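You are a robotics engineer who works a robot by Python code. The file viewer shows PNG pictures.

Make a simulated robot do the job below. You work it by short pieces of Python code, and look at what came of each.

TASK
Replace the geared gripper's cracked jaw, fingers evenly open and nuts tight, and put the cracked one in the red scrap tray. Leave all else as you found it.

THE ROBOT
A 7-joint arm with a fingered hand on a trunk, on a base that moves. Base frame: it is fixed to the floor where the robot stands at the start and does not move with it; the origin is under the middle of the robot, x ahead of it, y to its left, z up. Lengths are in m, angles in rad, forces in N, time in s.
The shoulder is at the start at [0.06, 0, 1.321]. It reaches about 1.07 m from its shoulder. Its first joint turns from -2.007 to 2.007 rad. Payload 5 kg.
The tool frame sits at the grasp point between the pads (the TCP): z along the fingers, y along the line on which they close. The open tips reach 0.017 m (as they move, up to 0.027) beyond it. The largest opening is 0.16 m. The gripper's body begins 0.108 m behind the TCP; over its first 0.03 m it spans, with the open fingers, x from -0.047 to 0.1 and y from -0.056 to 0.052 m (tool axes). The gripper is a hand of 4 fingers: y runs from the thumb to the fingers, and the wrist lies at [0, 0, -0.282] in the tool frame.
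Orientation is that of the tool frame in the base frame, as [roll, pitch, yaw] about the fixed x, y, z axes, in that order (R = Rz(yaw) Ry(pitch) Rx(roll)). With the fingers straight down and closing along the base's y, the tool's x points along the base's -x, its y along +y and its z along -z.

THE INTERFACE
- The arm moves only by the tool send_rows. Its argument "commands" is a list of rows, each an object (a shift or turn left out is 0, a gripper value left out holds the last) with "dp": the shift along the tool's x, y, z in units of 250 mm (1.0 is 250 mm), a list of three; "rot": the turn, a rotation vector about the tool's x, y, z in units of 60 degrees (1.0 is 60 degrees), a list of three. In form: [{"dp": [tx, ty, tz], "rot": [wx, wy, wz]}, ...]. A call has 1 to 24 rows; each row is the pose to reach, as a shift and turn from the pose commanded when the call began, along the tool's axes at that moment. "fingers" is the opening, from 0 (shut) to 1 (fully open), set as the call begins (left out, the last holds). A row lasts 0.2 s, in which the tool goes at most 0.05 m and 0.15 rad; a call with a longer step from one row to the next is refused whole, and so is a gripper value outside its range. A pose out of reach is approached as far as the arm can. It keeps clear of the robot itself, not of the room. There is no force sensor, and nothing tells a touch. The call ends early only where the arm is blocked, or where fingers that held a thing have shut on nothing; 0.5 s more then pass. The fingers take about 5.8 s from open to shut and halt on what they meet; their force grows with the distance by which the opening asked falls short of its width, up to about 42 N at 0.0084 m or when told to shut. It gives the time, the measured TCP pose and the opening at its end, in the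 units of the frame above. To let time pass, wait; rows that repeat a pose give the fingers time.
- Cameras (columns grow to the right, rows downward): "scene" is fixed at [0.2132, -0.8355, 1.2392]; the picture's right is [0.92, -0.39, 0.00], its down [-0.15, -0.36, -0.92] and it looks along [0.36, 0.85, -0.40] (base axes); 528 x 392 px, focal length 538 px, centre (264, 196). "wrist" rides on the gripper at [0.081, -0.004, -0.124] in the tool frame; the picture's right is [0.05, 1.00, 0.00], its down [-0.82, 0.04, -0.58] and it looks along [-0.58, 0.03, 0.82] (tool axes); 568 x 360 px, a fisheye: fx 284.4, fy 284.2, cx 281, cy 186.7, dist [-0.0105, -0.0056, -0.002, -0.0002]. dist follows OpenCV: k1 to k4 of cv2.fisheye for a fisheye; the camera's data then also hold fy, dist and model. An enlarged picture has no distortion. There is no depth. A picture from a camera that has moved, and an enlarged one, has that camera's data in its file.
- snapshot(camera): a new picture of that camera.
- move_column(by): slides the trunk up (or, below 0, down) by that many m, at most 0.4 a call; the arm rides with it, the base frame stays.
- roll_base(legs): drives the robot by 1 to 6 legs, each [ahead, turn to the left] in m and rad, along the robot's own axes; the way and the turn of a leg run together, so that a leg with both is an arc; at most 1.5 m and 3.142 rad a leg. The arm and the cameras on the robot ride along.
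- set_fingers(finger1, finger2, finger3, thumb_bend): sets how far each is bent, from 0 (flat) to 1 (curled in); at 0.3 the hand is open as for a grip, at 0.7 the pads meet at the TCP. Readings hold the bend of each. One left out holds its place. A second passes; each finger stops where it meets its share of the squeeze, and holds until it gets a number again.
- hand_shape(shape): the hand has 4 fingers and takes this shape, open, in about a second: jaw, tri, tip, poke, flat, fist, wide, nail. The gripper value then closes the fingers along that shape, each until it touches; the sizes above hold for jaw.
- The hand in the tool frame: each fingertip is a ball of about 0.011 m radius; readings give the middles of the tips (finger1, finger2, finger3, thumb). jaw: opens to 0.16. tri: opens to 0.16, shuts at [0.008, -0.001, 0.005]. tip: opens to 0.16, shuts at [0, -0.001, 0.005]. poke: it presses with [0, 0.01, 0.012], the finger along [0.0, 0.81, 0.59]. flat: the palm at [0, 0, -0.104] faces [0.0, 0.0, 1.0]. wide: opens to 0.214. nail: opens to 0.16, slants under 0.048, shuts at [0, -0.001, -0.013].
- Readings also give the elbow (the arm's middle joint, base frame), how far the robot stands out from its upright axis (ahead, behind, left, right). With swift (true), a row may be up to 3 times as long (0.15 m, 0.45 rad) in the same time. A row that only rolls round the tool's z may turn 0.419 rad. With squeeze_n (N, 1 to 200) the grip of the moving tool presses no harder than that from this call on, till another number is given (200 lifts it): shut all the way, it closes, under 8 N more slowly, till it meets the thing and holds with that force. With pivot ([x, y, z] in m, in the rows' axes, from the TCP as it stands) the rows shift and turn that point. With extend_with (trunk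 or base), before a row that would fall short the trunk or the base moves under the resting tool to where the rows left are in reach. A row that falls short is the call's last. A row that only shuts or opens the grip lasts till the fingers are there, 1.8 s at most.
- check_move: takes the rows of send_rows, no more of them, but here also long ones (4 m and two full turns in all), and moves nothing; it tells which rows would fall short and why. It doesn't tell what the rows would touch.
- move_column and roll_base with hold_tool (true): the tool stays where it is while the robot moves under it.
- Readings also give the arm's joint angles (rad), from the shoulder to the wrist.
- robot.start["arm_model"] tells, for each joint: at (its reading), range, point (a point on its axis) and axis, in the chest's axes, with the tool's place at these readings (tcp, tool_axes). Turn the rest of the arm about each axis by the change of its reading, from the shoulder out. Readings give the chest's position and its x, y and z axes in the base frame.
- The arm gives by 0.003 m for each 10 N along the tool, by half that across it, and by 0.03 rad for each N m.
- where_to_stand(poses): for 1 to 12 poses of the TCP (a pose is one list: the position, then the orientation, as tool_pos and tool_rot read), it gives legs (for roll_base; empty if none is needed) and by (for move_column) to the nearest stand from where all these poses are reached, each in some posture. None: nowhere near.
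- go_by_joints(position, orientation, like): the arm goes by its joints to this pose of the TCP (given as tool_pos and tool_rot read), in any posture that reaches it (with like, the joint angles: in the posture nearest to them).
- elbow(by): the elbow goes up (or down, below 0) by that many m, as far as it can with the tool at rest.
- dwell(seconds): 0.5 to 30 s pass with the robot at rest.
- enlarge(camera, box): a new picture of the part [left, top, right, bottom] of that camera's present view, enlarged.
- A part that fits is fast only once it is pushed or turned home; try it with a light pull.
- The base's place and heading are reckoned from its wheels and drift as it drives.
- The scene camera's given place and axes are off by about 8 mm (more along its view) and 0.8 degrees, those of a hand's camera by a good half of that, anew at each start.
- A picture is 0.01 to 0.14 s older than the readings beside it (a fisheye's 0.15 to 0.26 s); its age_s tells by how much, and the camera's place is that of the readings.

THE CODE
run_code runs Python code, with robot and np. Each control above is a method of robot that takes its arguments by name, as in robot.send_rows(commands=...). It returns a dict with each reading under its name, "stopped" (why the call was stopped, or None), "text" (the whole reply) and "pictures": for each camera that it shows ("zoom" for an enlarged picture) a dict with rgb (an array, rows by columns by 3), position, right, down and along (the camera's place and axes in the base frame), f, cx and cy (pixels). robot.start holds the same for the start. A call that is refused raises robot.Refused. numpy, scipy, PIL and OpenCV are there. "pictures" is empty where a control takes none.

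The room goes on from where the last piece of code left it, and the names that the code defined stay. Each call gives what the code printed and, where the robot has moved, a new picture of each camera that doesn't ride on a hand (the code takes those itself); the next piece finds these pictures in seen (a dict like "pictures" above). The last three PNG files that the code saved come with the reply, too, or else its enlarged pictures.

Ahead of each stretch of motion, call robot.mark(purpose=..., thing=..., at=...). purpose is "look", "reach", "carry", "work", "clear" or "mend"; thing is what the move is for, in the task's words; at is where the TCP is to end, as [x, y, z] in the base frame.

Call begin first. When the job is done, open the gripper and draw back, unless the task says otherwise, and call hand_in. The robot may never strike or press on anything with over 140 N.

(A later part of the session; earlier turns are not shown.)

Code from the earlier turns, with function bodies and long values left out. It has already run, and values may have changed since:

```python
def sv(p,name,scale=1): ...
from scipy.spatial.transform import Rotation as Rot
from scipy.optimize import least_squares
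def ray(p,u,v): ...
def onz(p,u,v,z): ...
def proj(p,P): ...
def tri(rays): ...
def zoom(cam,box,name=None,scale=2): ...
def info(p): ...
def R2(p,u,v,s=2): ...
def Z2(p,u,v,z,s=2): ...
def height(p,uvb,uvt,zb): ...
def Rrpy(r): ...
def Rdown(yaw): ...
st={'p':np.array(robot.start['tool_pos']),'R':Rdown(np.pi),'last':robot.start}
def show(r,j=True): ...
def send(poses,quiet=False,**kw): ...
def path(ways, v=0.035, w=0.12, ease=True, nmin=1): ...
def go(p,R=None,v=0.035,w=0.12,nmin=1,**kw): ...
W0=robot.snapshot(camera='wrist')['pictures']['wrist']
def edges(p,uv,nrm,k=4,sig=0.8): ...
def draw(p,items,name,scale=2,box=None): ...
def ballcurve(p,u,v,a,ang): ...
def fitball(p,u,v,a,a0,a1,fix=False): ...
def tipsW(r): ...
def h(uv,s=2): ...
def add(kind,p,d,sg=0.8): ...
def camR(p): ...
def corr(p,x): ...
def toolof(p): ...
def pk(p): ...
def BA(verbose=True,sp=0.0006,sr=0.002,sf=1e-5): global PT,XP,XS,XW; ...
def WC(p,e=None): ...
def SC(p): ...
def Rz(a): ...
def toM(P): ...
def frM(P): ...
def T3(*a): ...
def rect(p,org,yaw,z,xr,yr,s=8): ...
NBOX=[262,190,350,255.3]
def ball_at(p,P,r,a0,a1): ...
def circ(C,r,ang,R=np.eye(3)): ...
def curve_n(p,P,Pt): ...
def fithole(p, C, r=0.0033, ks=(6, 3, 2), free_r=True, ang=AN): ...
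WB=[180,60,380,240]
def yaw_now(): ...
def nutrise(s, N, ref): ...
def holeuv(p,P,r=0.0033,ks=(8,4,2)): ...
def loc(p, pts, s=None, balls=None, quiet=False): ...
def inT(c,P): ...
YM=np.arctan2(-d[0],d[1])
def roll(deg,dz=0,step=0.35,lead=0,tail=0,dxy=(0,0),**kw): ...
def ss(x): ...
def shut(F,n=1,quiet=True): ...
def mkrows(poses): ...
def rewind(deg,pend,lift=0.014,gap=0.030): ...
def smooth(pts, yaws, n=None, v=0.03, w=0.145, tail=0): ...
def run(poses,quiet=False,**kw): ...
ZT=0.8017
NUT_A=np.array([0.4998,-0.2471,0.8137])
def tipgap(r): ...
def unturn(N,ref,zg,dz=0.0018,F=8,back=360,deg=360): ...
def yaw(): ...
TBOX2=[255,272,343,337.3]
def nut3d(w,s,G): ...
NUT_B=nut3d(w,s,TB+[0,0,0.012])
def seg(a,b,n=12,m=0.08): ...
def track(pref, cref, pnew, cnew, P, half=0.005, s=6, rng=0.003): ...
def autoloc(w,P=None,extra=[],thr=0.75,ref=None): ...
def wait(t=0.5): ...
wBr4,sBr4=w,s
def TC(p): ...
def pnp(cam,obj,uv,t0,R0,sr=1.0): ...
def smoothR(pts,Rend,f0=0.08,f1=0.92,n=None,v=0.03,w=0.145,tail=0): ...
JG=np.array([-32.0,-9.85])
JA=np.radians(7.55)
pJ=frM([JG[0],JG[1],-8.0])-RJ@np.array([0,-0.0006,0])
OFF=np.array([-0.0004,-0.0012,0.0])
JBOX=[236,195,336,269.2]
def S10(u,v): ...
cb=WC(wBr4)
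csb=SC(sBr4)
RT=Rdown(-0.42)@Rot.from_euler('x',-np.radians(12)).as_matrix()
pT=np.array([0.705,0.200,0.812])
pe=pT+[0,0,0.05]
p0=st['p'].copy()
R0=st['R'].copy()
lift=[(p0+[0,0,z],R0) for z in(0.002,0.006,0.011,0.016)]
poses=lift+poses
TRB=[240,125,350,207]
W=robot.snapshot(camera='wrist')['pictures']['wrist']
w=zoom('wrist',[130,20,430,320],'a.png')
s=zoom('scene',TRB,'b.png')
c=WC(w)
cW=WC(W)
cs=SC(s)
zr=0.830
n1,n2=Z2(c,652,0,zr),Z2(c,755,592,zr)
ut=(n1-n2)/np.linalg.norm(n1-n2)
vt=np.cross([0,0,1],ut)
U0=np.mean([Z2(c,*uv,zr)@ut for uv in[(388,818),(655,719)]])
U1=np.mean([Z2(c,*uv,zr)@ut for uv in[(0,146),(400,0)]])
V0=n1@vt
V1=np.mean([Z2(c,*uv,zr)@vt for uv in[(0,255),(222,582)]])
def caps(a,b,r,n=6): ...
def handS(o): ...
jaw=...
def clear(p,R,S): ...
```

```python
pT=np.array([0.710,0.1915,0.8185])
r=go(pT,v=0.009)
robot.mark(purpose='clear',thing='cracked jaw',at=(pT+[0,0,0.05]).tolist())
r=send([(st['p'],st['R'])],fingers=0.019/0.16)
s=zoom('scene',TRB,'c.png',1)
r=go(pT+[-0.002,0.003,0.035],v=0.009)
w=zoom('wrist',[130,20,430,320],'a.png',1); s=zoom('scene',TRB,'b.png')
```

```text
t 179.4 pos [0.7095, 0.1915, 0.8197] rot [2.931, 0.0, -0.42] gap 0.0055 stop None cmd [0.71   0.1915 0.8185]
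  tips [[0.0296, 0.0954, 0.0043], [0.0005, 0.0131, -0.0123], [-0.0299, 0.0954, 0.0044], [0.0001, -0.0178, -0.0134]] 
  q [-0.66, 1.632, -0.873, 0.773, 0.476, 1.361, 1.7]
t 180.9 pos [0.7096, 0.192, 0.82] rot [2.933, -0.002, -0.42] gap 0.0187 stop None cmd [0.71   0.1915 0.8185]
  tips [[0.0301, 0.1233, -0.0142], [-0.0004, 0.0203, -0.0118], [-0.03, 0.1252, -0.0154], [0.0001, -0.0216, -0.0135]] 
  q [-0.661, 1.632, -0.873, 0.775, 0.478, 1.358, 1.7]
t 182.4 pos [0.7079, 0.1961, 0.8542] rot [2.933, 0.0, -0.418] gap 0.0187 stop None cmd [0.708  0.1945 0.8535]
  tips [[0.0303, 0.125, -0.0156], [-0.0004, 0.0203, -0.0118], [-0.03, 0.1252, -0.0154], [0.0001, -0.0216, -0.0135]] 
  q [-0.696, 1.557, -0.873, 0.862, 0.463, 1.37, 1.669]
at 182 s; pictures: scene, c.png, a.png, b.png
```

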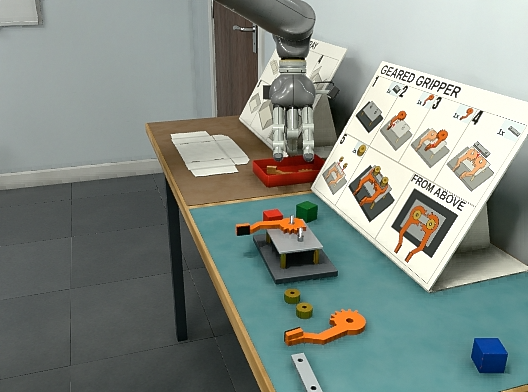

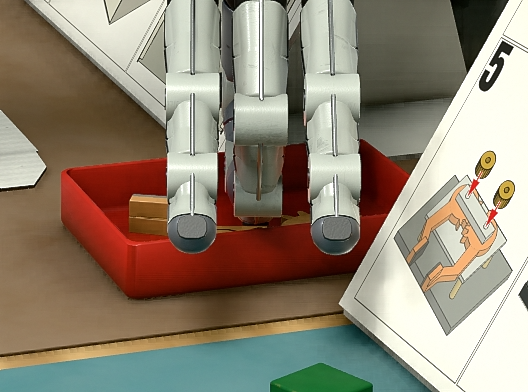

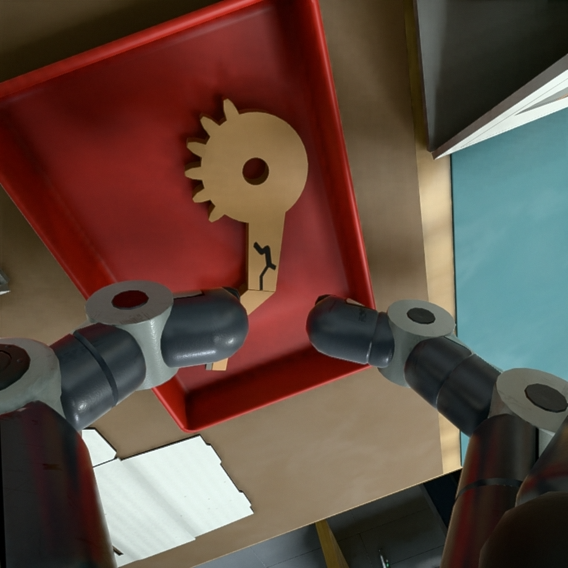

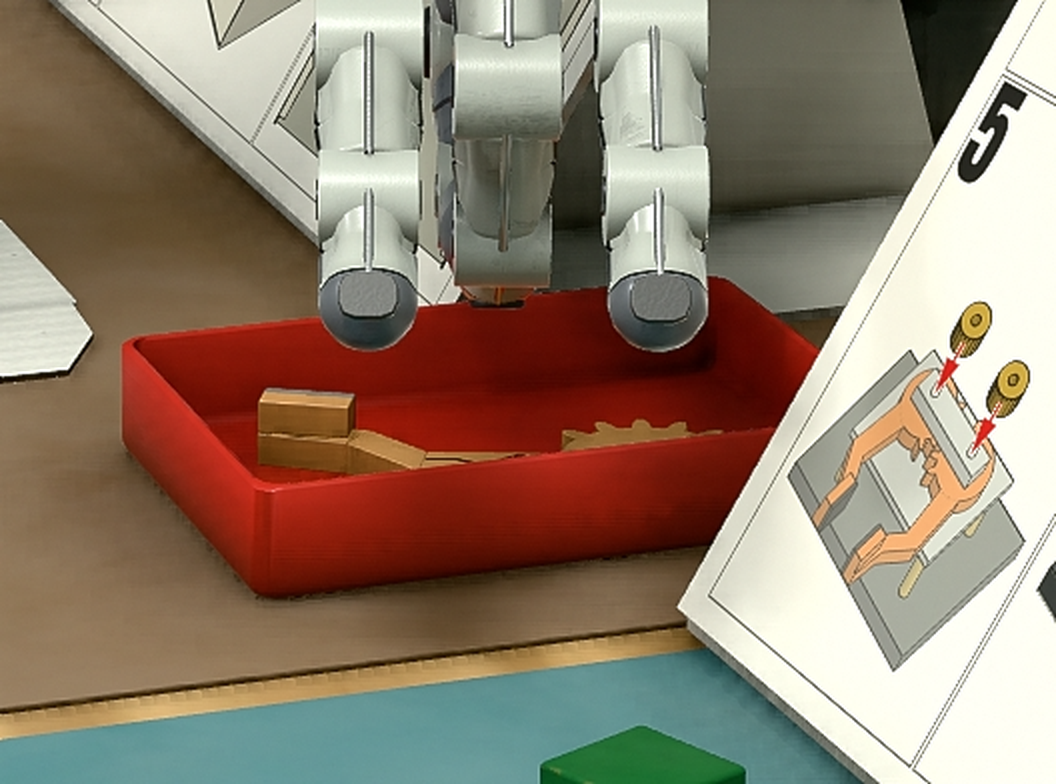

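```python
sEmpty=zoom('scene',JBOX,'c.png'); sEmptyN=zoom('scene',NBOX); sNuts=zoom('scene',TBOX2)
for N in(NUT_A,NUT_B): print(fithole(SC(sNuts),np.r_[N[:2],0.8137]))
a1=np.arctan2(*(PT['elb_i']+PT['elb_o']-2*PT['hole'])[1::-1]); a2=np.arctan2(*(PT['c_elb_i']+PT['c_elb_o']-2*PT['nutA'])[1::-1]); YS=YM+a1-a2
RS=Rdown(YS+JA); pS=np.r_[PT['hole'][:2],ZT]+Rz(YS)@np.r_[JG/1000,0]-RS@np.array([0,-0.0006,0]); print(YS,pS)
robot.mark(purpose='reach',thing='new jaw',at=pS.tolist())
p0=st['p']; pe=pS+OFF+[0,0,0.014]
poses=smoothR([p0+[-0.03,0.01,0.05],np.array([0.54,0.2,0.93]),np.array([0.50,-0.05,0.94]),pe+[0,0.0,0.13],pe+[0,0,0.08],pe],RS,0.1,0.9,v=0.04,tail=1)
for p,R in poses[::3]: print(p.round(3),'f1',(p+R@[0.03,0.125,-0.014]).round(3),'cam',(p+R@[0.1,0,-0.125]).round(3))
for p,R in poses:
    f=p+R@[0.03,0.125,-0.014]; assert f[0]<0.70
    if -0.25<p[1]<0.03: assert p[2]>0.895
r=run(poses,fingers=0.022/0.16)
SBOX=[262,275,382,364]
w=zoom('wrist',[140,50,400,290],'a.png'); s=zoom('scene',SBOX,'b.png')
```

```text
(array([ 0.49818167, -0.24623435,  0.8137    ]), np.float64(3.283964428693685), 0.044972157672501775)
(array([ 0.49812218, -0.28453883,  0.8137    ]), np.float64(3.2823607980758918), 0.010652191106587784)
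0.059434325726900106 [ 0.51166887 -0.34246444  0.8017    ]
[0.707 0.195 0.855] f1 [0.686 0.074 0.894] cam [0.809 0.178 0.977]
[0.69  0.196 0.872] f1 [0.67  0.075 0.911] cam [0.792 0.18  0.994]
[0.645 0.179 0.896] f1 [0.633 0.055 0.933] cam [0.747 0.166 1.019]
[0.596 0.122 0.914] f1 [ 0.594 -0.003  0.947] cam [0.699 0.115 1.036]
[0.556 0.029 0.925] f1 [ 0.564 -0.096  0.954] cam [0.659 0.027 1.047]
[ 0.53  -0.084  0.928] f1 [ 0.548 -0.209  0.954] cam [ 0.633 -0.082  1.051]
[ 0.516 -0.195  0.922] f1 [ 0.544 -0.32   0.944] cam [ 0.618 -0.188  1.045]
[ 0.512 -0.282  0.904] f1 [ 0.549 -0.405  0.923] cam [ 0.612 -0.271  1.028]
[ 0.511 -0.331  0.873] f1 [ 0.558 -0.45   0.889] cam [ 0.61  -0.315  0.997]
[ 0.511 -0.343  0.833] f1 [ 0.564 -0.46   0.847] cam [ 0.609 -0.324  0.958]
[ 0.511 -0.344  0.816] f1 [ 0.564 -0.461  0.83 ] cam [ 0.609 -0.325  0.941]
t 189.6 pos [0.5122, -0.3432, 0.8156] rot [3.138, -0.003, 0.192] gap 0.0203 stop None cmd [ 0.5113 -0.3437  0.8157]
  tips [[0.0303, 0.125, -0.0156], [0.0005, 0.0204, -0.0119], [-0.0296, 0.1238, -0.0147], [0.0003, -0.0227, -0.0143]] 
  q [0.293, 1.237, -0.473, 1.566, 0.744, 0.665, -0.08]
at 190 s; pictures: scene, c.png, a.png, b.png
```

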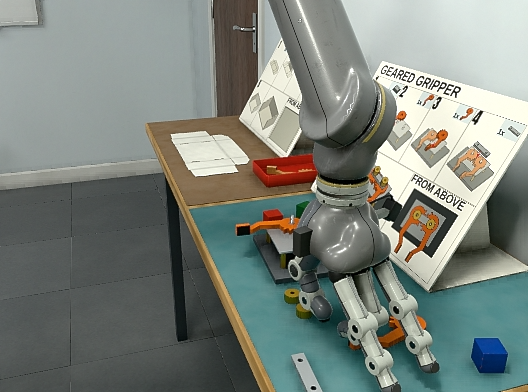

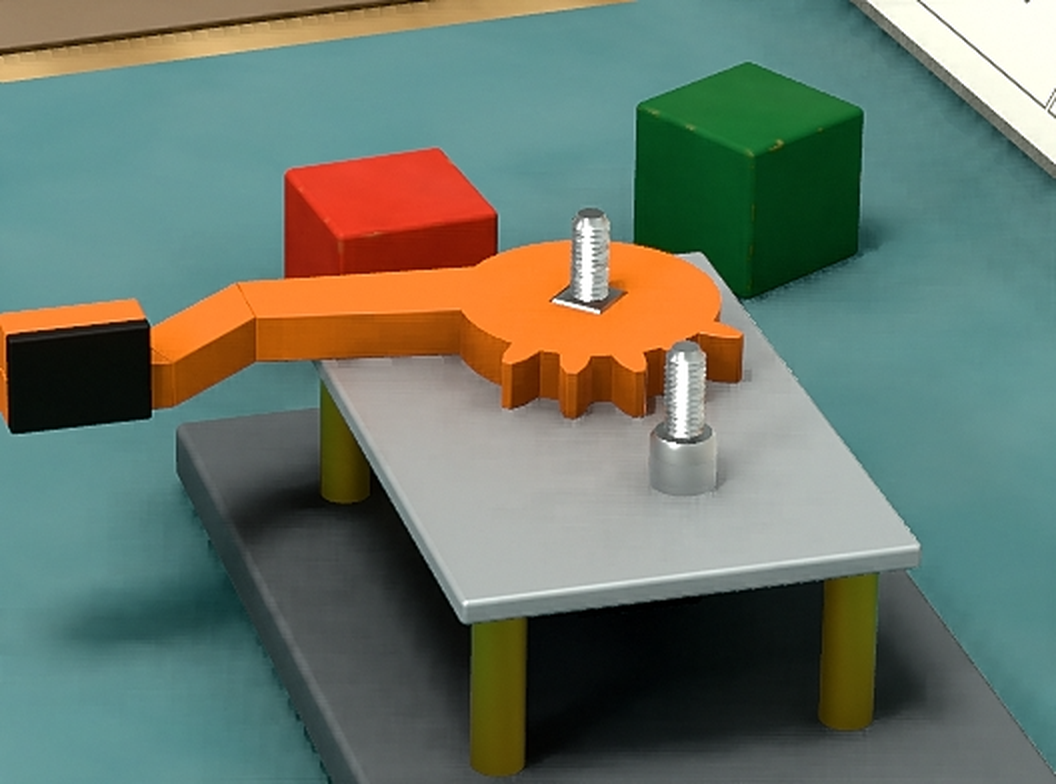

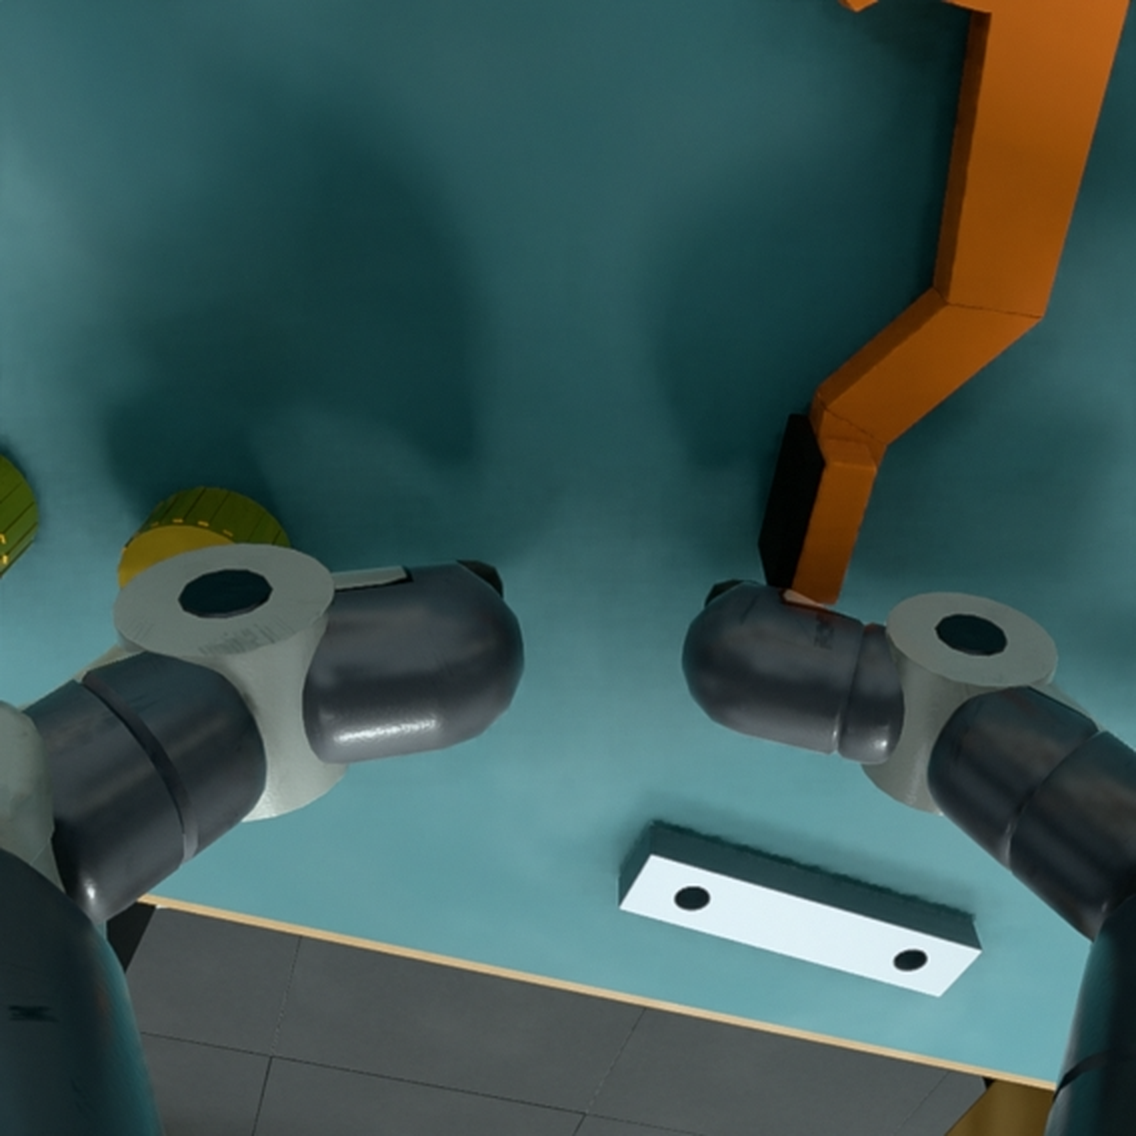

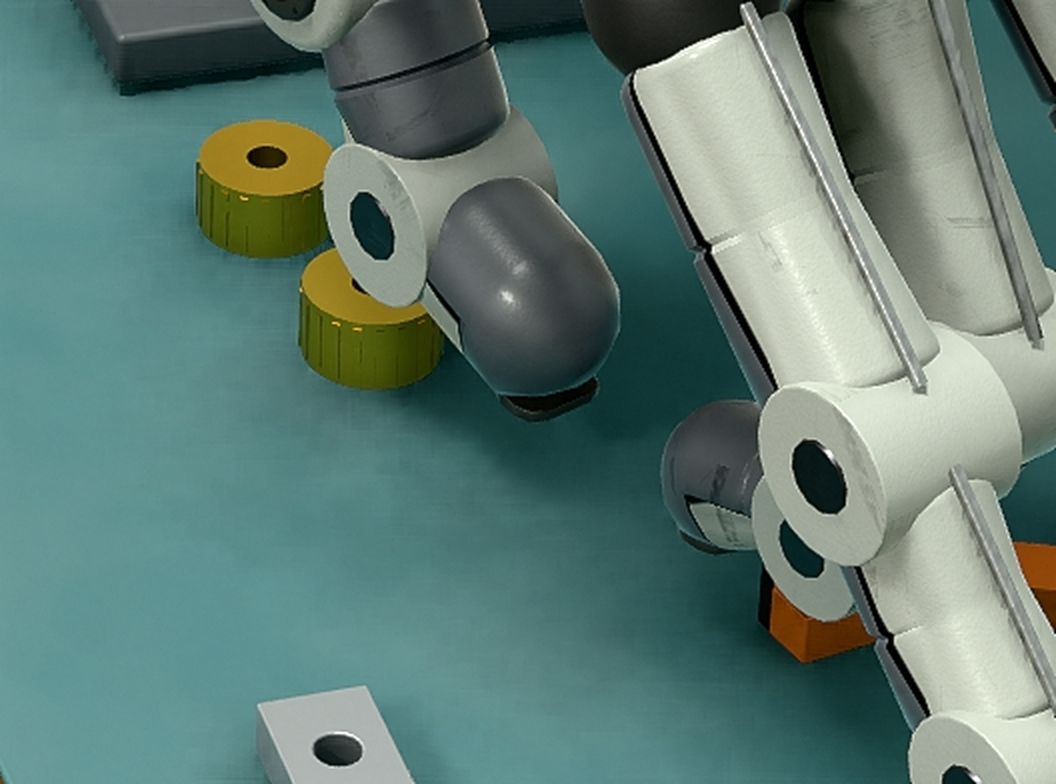

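```python
wS0=w
W=robot.snapshot(camera='wrist')['pictures']['wrist']; sv(W,'c.png',2)
w=zoom('wrist',[290,0,440,190],'a.png'); s=zoom('scene',[340,295,440,369],'b.png')
c=WC(wS0)
print('bridge holes',Z2(c,692,898,ZT+0.008),Z2(c,910,960,ZT+0.008))
```

```text
bridge holes [ 0.44838208 -0.37302482  0.8097    ] [ 0.44149283 -0.4201162   0.8097    ]
at 190 s; pictures: c.png, a.png, b.png
```

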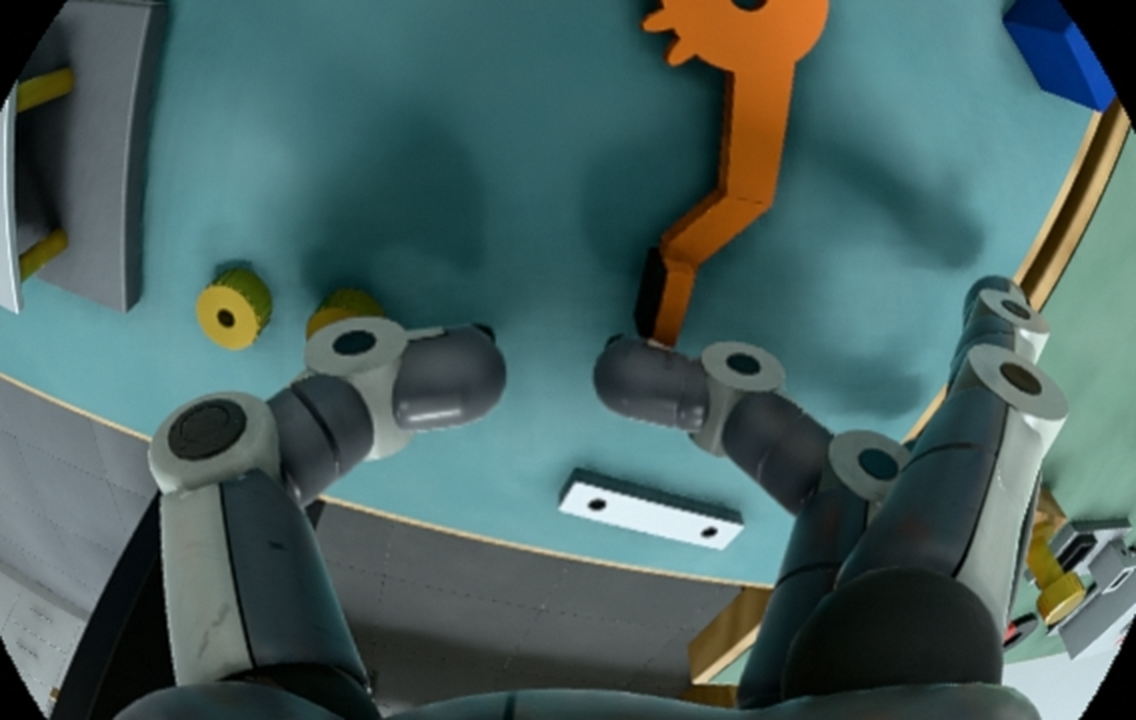

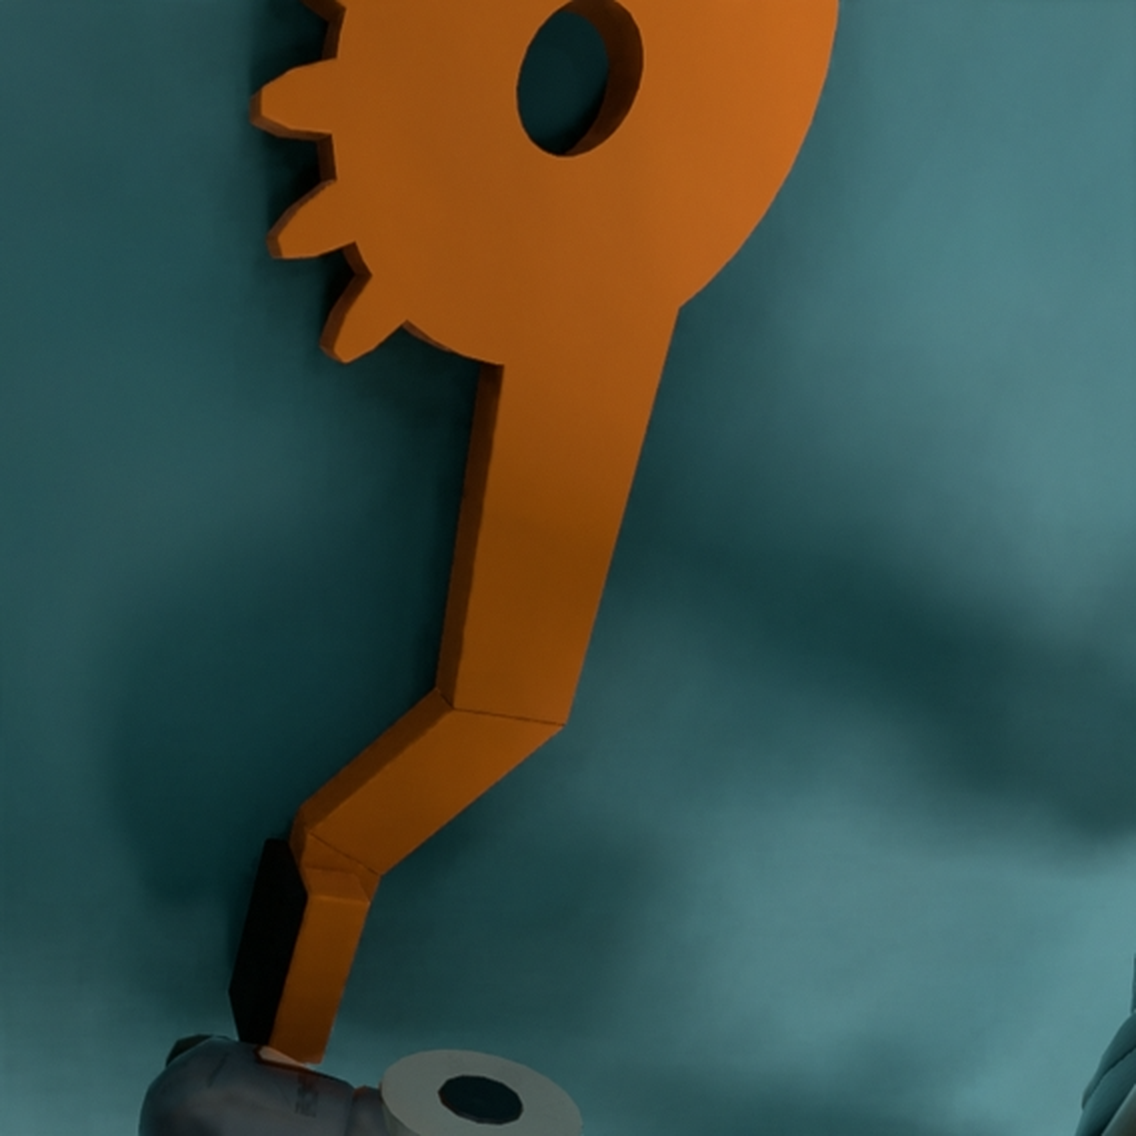

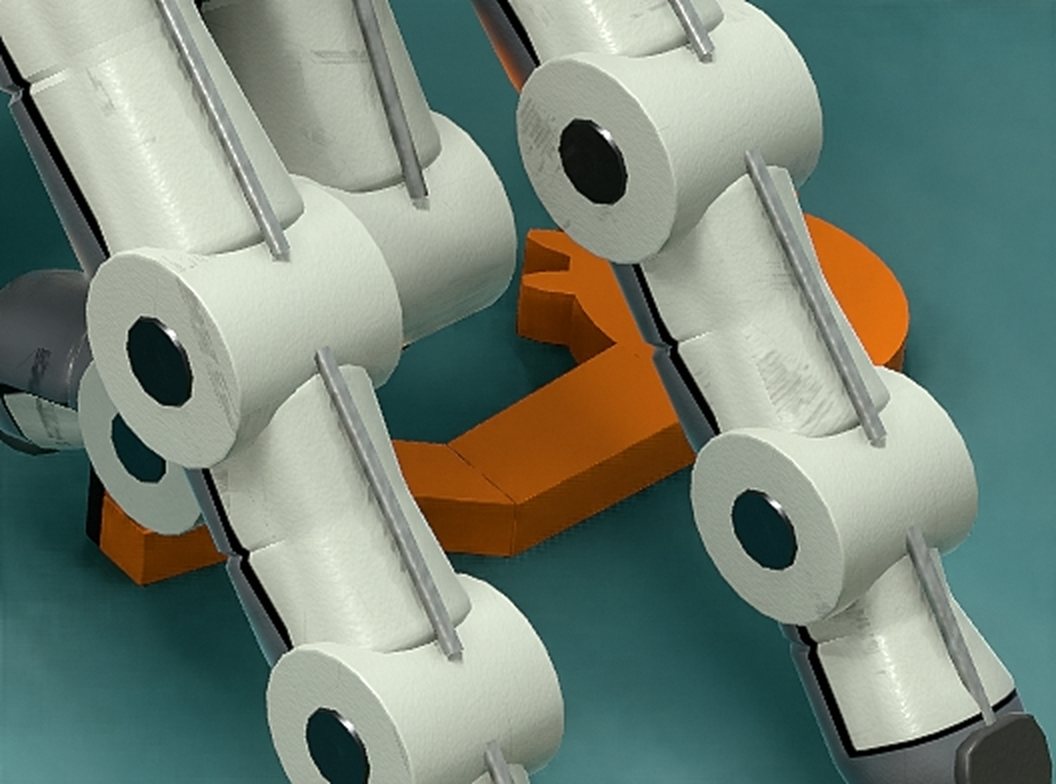

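```python
JM={'hole':(0,0),'root_i':(-20.6,-0.9),'root_o':(-14.2,-15.15),'elb_i':(-52.15,-6.13),'elb_o':(-52.25,-19.0)}
def fit2d(d):
    A=np.array([JM[k] for k in d])/1000; B=np.array([d[k][:2] for k in d]); a,b=A-A.mean(0),B-B.mean(0)
    t=np.arctan2((a[:,0]*b[:,1]-a[:,1]*b[:,0]).sum(),(a*b).sum()); R=Rz(t)[:2,:2]
    print('scale',np.linalg.norm(b)/np.linalg.norm(a),'res',(np.abs(a@R.T-b).max()*1000).round(2)); return B.mean(0)-R@A.mean(0),t
c=WC(w); zs=ZT+0.008
H,YS=fit2d({k:Z2(c,*uv,zs) for k,uv in {'hole':(580,76),'root_i':(503,366),'root_o':(679,309),'elb_i':(453,709),'elb_o':(566,725)}.items()}); print(H,YS)
print('scene',Z2(SC(s),514,501,zs),Z2(c,566,725,zs))
RS=Rdown(YS+JA); pS=np.r_[H,ZT]+Rz(YS)@np.r_[JG/1000,0]-RS@np.array([0,-0.0006,0]); print(pS,[(pS+RS@v).round(3) for v in([0.03,0.125,-0.014],[0.03,0.095,0.004])])
sc=zoom('scene',[450,325,528,383],'a.png'); scb=sc
```

```text
scale 0.9925305962685649 res 0.29
[ 0.61379608 -0.36173113] 0.10756834456703879
scene [ 0.56367668 -0.38896325  0.8097    ] [ 0.56417903 -0.38609672  0.8097    ]
[ 0.58318078 -0.37554265  0.8017    ] [array([ 0.642, -0.49 ,  0.816]), array([ 0.635, -0.461,  0.798])]
at 190 s; pictures: a.png
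```

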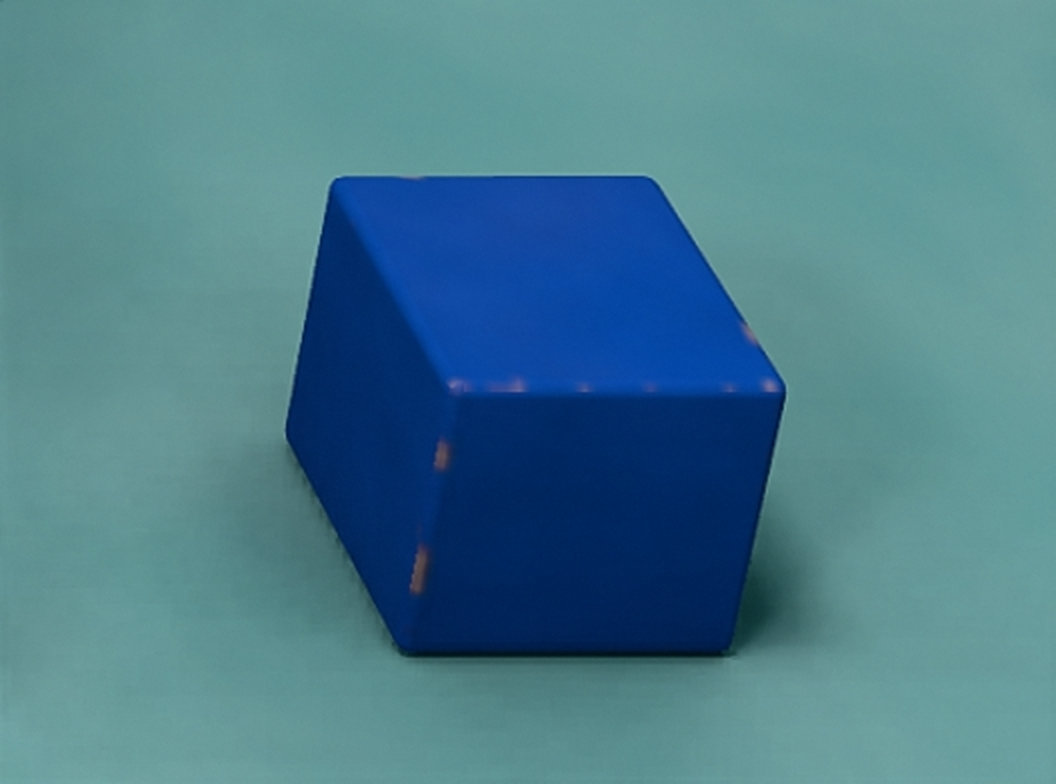

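```python
cs=SC(sc); print([Z2(cs,*uv,ZT).round(4) for uv in[(286,438),(402,657),(733,654)]],height(cs,(402,657),(452,392),ZT))
cW=WC(W); print([Z2(cW,*uv,ZT).round(4) for uv in[(1003,22),(1043,84),(1100,112)]])
print(Z2(WC(W0),473,590,ZT),Z2(WC(W0),482,556,ZT),Z2(WC(W0),513,561,ZT))
```

```text
[array([ 0.6463, -0.4445,  0.8017]), array([ 0.6351, -0.4709,  0.8017]), array([ 0.6619, -0.4819,  0.8017])] (array([ 0.63513389, -0.47091243,  0.8017    ]), array([ 0.6350636 , -0.47082991,  0.83033206]))
[array([ 0.6466, -0.4414,  0.8017]), array([ 0.6381, -0.4662,  0.8017]), array([ 0.6466, -0.5006,  0.8017])]
[ 0.70086341 -0.48612624  0.8017    ] [ 0.63855402 -0.47338659  0.8017    ] [ 0.6441549  -0.44380142  0.8017    ]
at 190 s; pictures: none, as the robot has not moved
```

```python
JG2=np.array([-35.0,-10.25])
RS=Rdown(YS+JA-np.radians(8.5)); pS=np.r_[H,ZT]+Rz(YS)@np.r_[JG2/1000,0]-RS@np.array([0,-0.0010,0])
for q in([0.6355,-0.468],[0.6466,-0.4414],[0.6623,-0.479]): print((RS.T@(np.r_[q,ZT]-pS)*1000).round(1))
print(c['t']-st['p'])
robot.mark(purpose='reach',thing='new jaw',at=pS.tolist())
p0=st['p']; pe=pS+np.r_[(st['p']-c['t'])[:2],0.014]
poses=smoothR([p0+[-0.002,0,0.03],pe+[-0.012,0,0.025],pe],RS,0.05,0.7,v=0.016,tail=1)
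print(np.array([p for p,R in poses]).round(3))
r=run(poses,fingers=0.025/0.16)
w=zoom('wrist',WB,'a.png'); s=zoom('scene',[340,270,510,392],'b.png')
```

```text
[46.8 96.   0. ]
[60.3 70.5  0. ]
[ 72.5 109.4   0. ]
[ 0.00022074  0.00272908 -0.00028757]
[[ 0.511 -0.344  0.82 ]
 [ 0.515 -0.347  0.828]
 [ 0.523 -0.352  0.834]
 [ 0.534 -0.358  0.836]
 [ 0.547 -0.365  0.836]
 [ 0.559 -0.372  0.833]
 [ 0.57  -0.377  0.827]
 [ 0.578 -0.379  0.819]
 [ 0.58  -0.379  0.816]
 [ 0.58  -0.379  0.816]]
t 191.8 pos [0.5795, -0.3773, 0.8164] rot [-3.139, 0.002, 0.096] gap 0.0233 stop None cmd [ 0.58   -0.3794  0.8157]
  tips [[0.0303, 0.125, -0.0156], [-0.001, 0.0233, -0.0107], [-0.0296, 0.1238, -0.0147], [0.0006, -0.0256, -0.014]] 
  q [0.288, 1.377, -0.569, 1.239, 0.627, 0.899, 0.129]
at 192 s; pictures: scene, a.png, b.png
```

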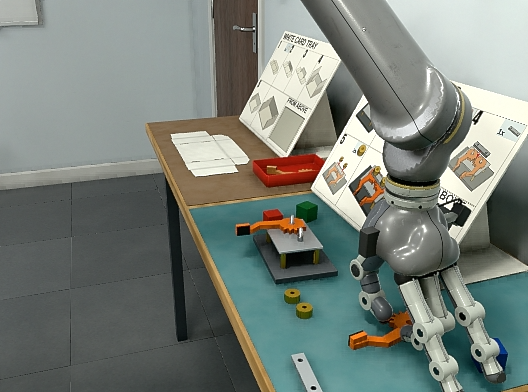

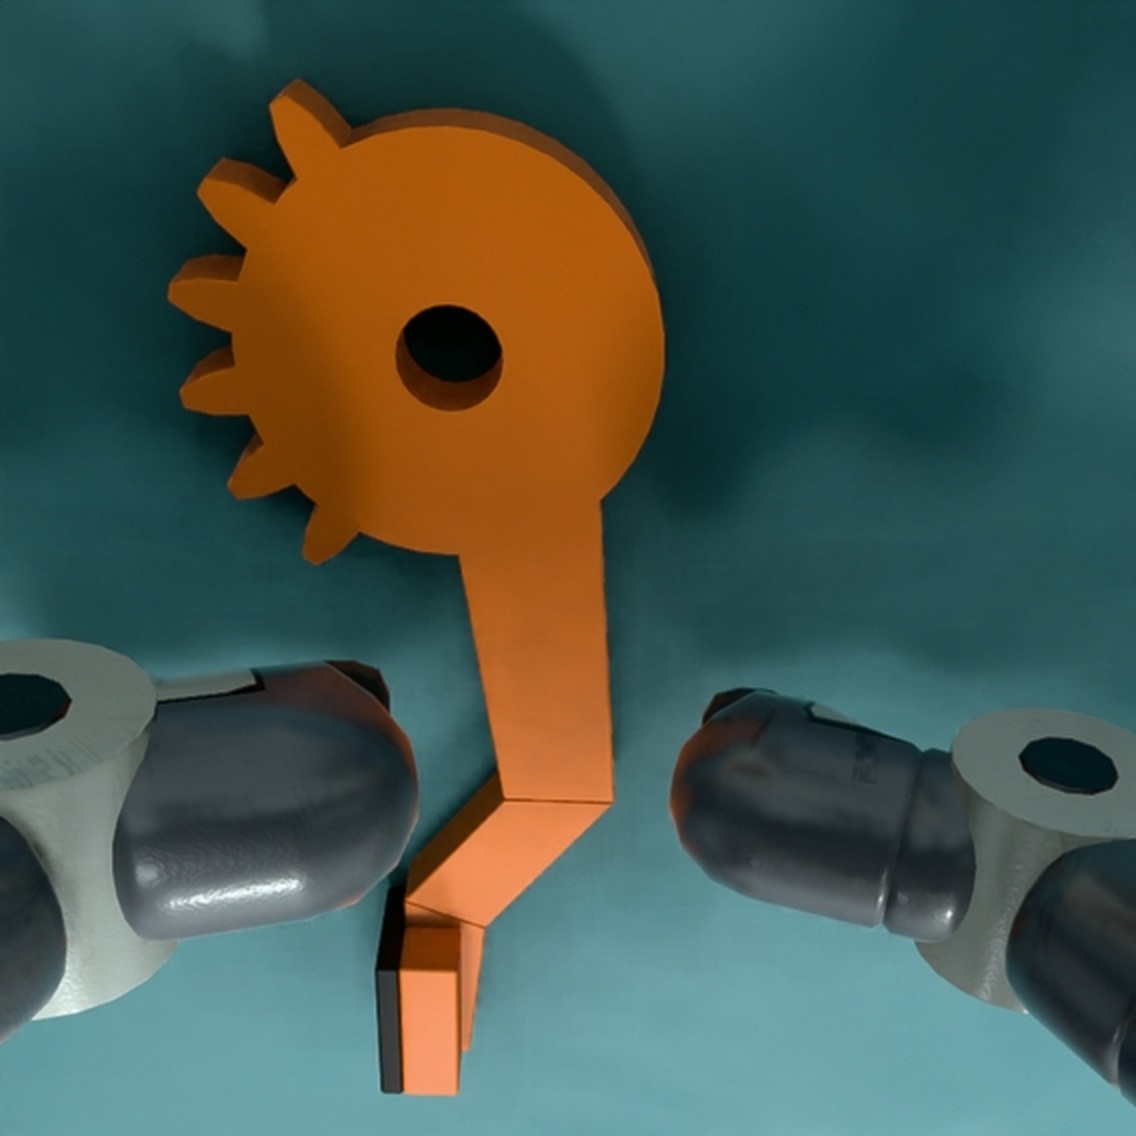

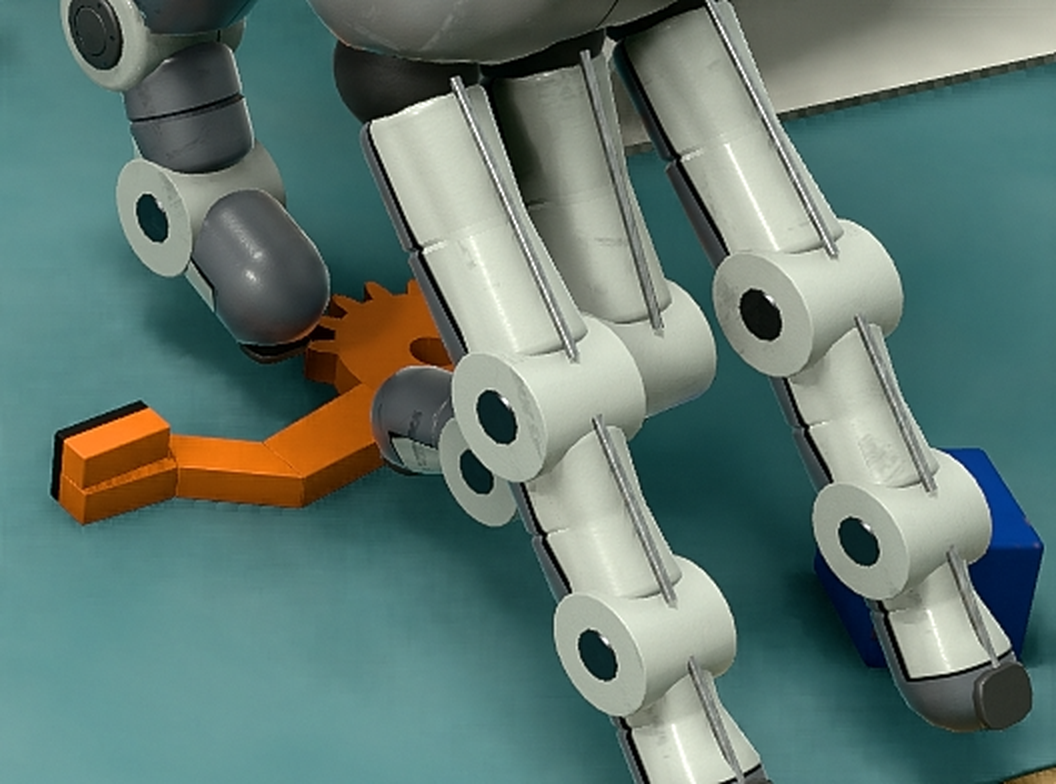

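```python
wS1,sS1=w,s
c=WC(w)
H,YS=fit2d({k:Z2(c,*uv,zs) for k,uv in {'hole':(449.5,358),'root_i':(459,555),'root_o':(601,501),'elb_i':(504,799),'elb_o':(613,802)}.items()}); print(H,YS)
def jawcurves(g,parts=('hole','disc','teeth','arm')):
    Rd,rh,w0_,w1_,w2_,rt,da=g; P=[];Q=[]
    def addc(r,a0,a1,n):
        a=np.radians(np.linspace(a0,a1,n)); P.append(circ([0,0,0],r,a)); Q.append(circ([0,0,0],r,a+0.005))
    def adds(a,b,n,m=0.2):
        p,q=seg(np.r_[a,0],np.r_[b,0],n,m); P.append(p); Q.append(q)
    if 'hole' in parts: addc(rh,0,350,36)
    if 'disc' in parts: addc(Rd,-128,22,50); addc(Rd,157,179,8)
    if 'teeth' in parts:
        for k in range(6):
            R=Rz(np.radians(33.75+da+22.5*k))[:2,:2]
            for sg in(1,-1):
                a,b,cc=R@[np.sqrt(Rd**2-w0_**2),sg*w0_],R@[24,sg*w1_],R@[rt,sg*w2_]; adds(a,b,4); adds(b,cc,3)
            adds(R@[rt,w2_],R@[rt,-w2_],2,0.35)
            if k<5: addc(Rd,45+da+22.5*k-2,45+da+22.5*k+2,2)
    if 'arm' in parts: adds(JM['root_i'],JM['elb_i'],16,0.05); adds(JM['root_o'],JM['elb_o'],18,0.05)
    if 'armtop' in parts:
        for a,b,f in(('root_i','elb_i',0.25),('root_o','elb_o',0.3)): adds(JM[a],np.array(JM[a])+(np.array(JM[b])-JM[a])*f,6,0.15)
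    return np.vstack(P)/1000,np.vstack(Q)/1000
GP=np.array([20.5,5.1,2.4,1.95,0.85,26.6,0.0])
x=np.r_[H*1000,np.degrees(YS),GP]
def fw(x):
    P,Q=jawcurves(x[3:]); R=Rz(np.radians(x[2])); o=np.r_[x[:2]/1000,zs]; return o+P@R.T,o+Q@R.T
for k in(3,2,1.5):
    a,n=curve_n(c,*fw(x)); e,g=edges(c,a,n,k)
    z=least_squares(lambda x:((proj(c,fw(x)[0])-e)*n).sum(1)[g>2],x,loss='cauchy',f_scale=0.3); x=z.x
print(x.round(2),np.median(np.abs(z.fun))); GP=x[3:].copy(); H=x[:2]/1000; YS=np.radians(x[2])
draw(w,[(proj(c,fw(x)[0]),(0,255,255))],'a.png',3,(200,80,1100,1300))
pS=np.r_[H,ZT]+Rz(YS)@np.r_[JG2/1000,0]-RS@np.array([0,-0.0010,0]); print(inT(c,pS),c['t']-st['p'])
```

```text
scale 0.9827861261530141 res 0.56
[ 0.61569891 -0.36399201] 0.10477093965867067
[ 615.19 -364.06    6.04   20.41    5.08    2.49    1.88    0.79   26.33   -0.01] 0.05242817388007627
[ 1.59  0.73 14.17] [-0.00005069  0.00102     0.00016839]
at 192 s; pictures: a.png
```

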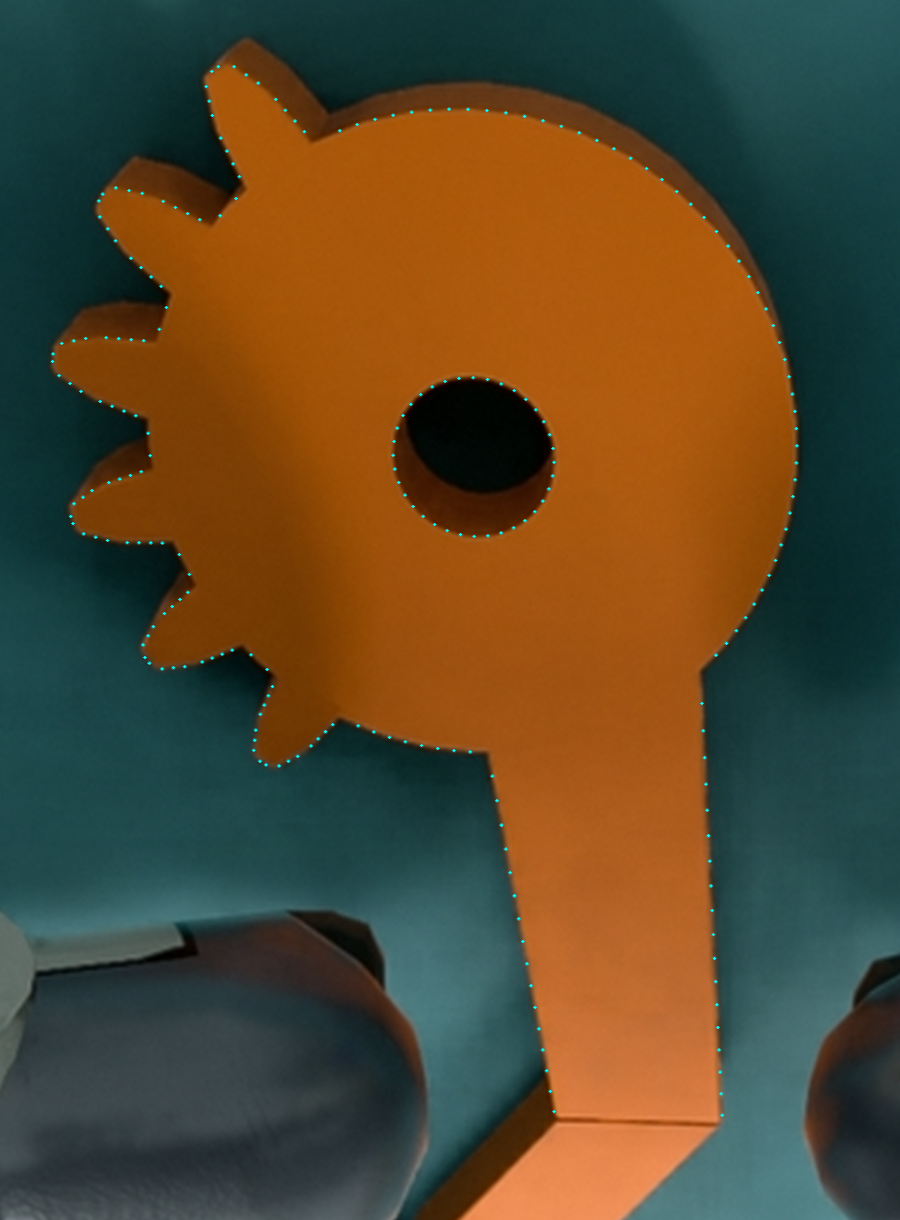

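```python
GP[[0,1,2,3,4,5]]/=0.993; GP[6]=0
pg=np.r_[(st['p']+RS@[0.0,0.0007,0])[:2],ZT-0.0007]
r=send(path([(pg,RS)],v=0.006))
robot.mark(purpose='carry',thing='new jaw',at=pJ.tolist())
r=send([(pg+[dx,0,z],RS) for dx,z in((0,0),(0,0),(0,0.002),(-0.0005,0.007),(-0.002,0.014),(-0.004,0.021),(-0.005,0.025),(-0.005,0.025))],fingers=0,squeeze_n=12)
w=zoom('wrist',WB,'a.png'); s=zoom('scene',[340,270,510,392],'b.png')
```

```text
t 193.0 pos [0.5806, -0.3793, 0.8008] rot [-3.139, 0.0, 0.096] gap 0.0233 stop None cmd [ 0.58   -0.3801  0.801 ]
  tips [[0.0303, 0.125, -0.0156], [0.0006, 0.0227, -0.0117], [-0.0296, 0.1238, -0.0147], [0.0006, -0.0256, -0.014]] 
  q [0.298, 1.408, -0.562, 1.21, 0.635, 0.887, 0.134]
t 195.6 pos [0.575, -0.3783, 0.8258] rot [-3.141, 0.0, 0.096] gap 0.0077 stop None cmd [ 0.575  -0.3801  0.826 ]
  tips [[0.0304, 0.0985, 0.0036], [-0.0003, 0.0131, -0.0131], [-0.029, 0.0982, 0.0031], [0.0003, -0.0171, -0.0146]] 
  q [0.288, 1.347, -0.565, 1.274, 0.625, 0.89, 0.117]
at 196 s; pictures: scene, a.png, b.png
```

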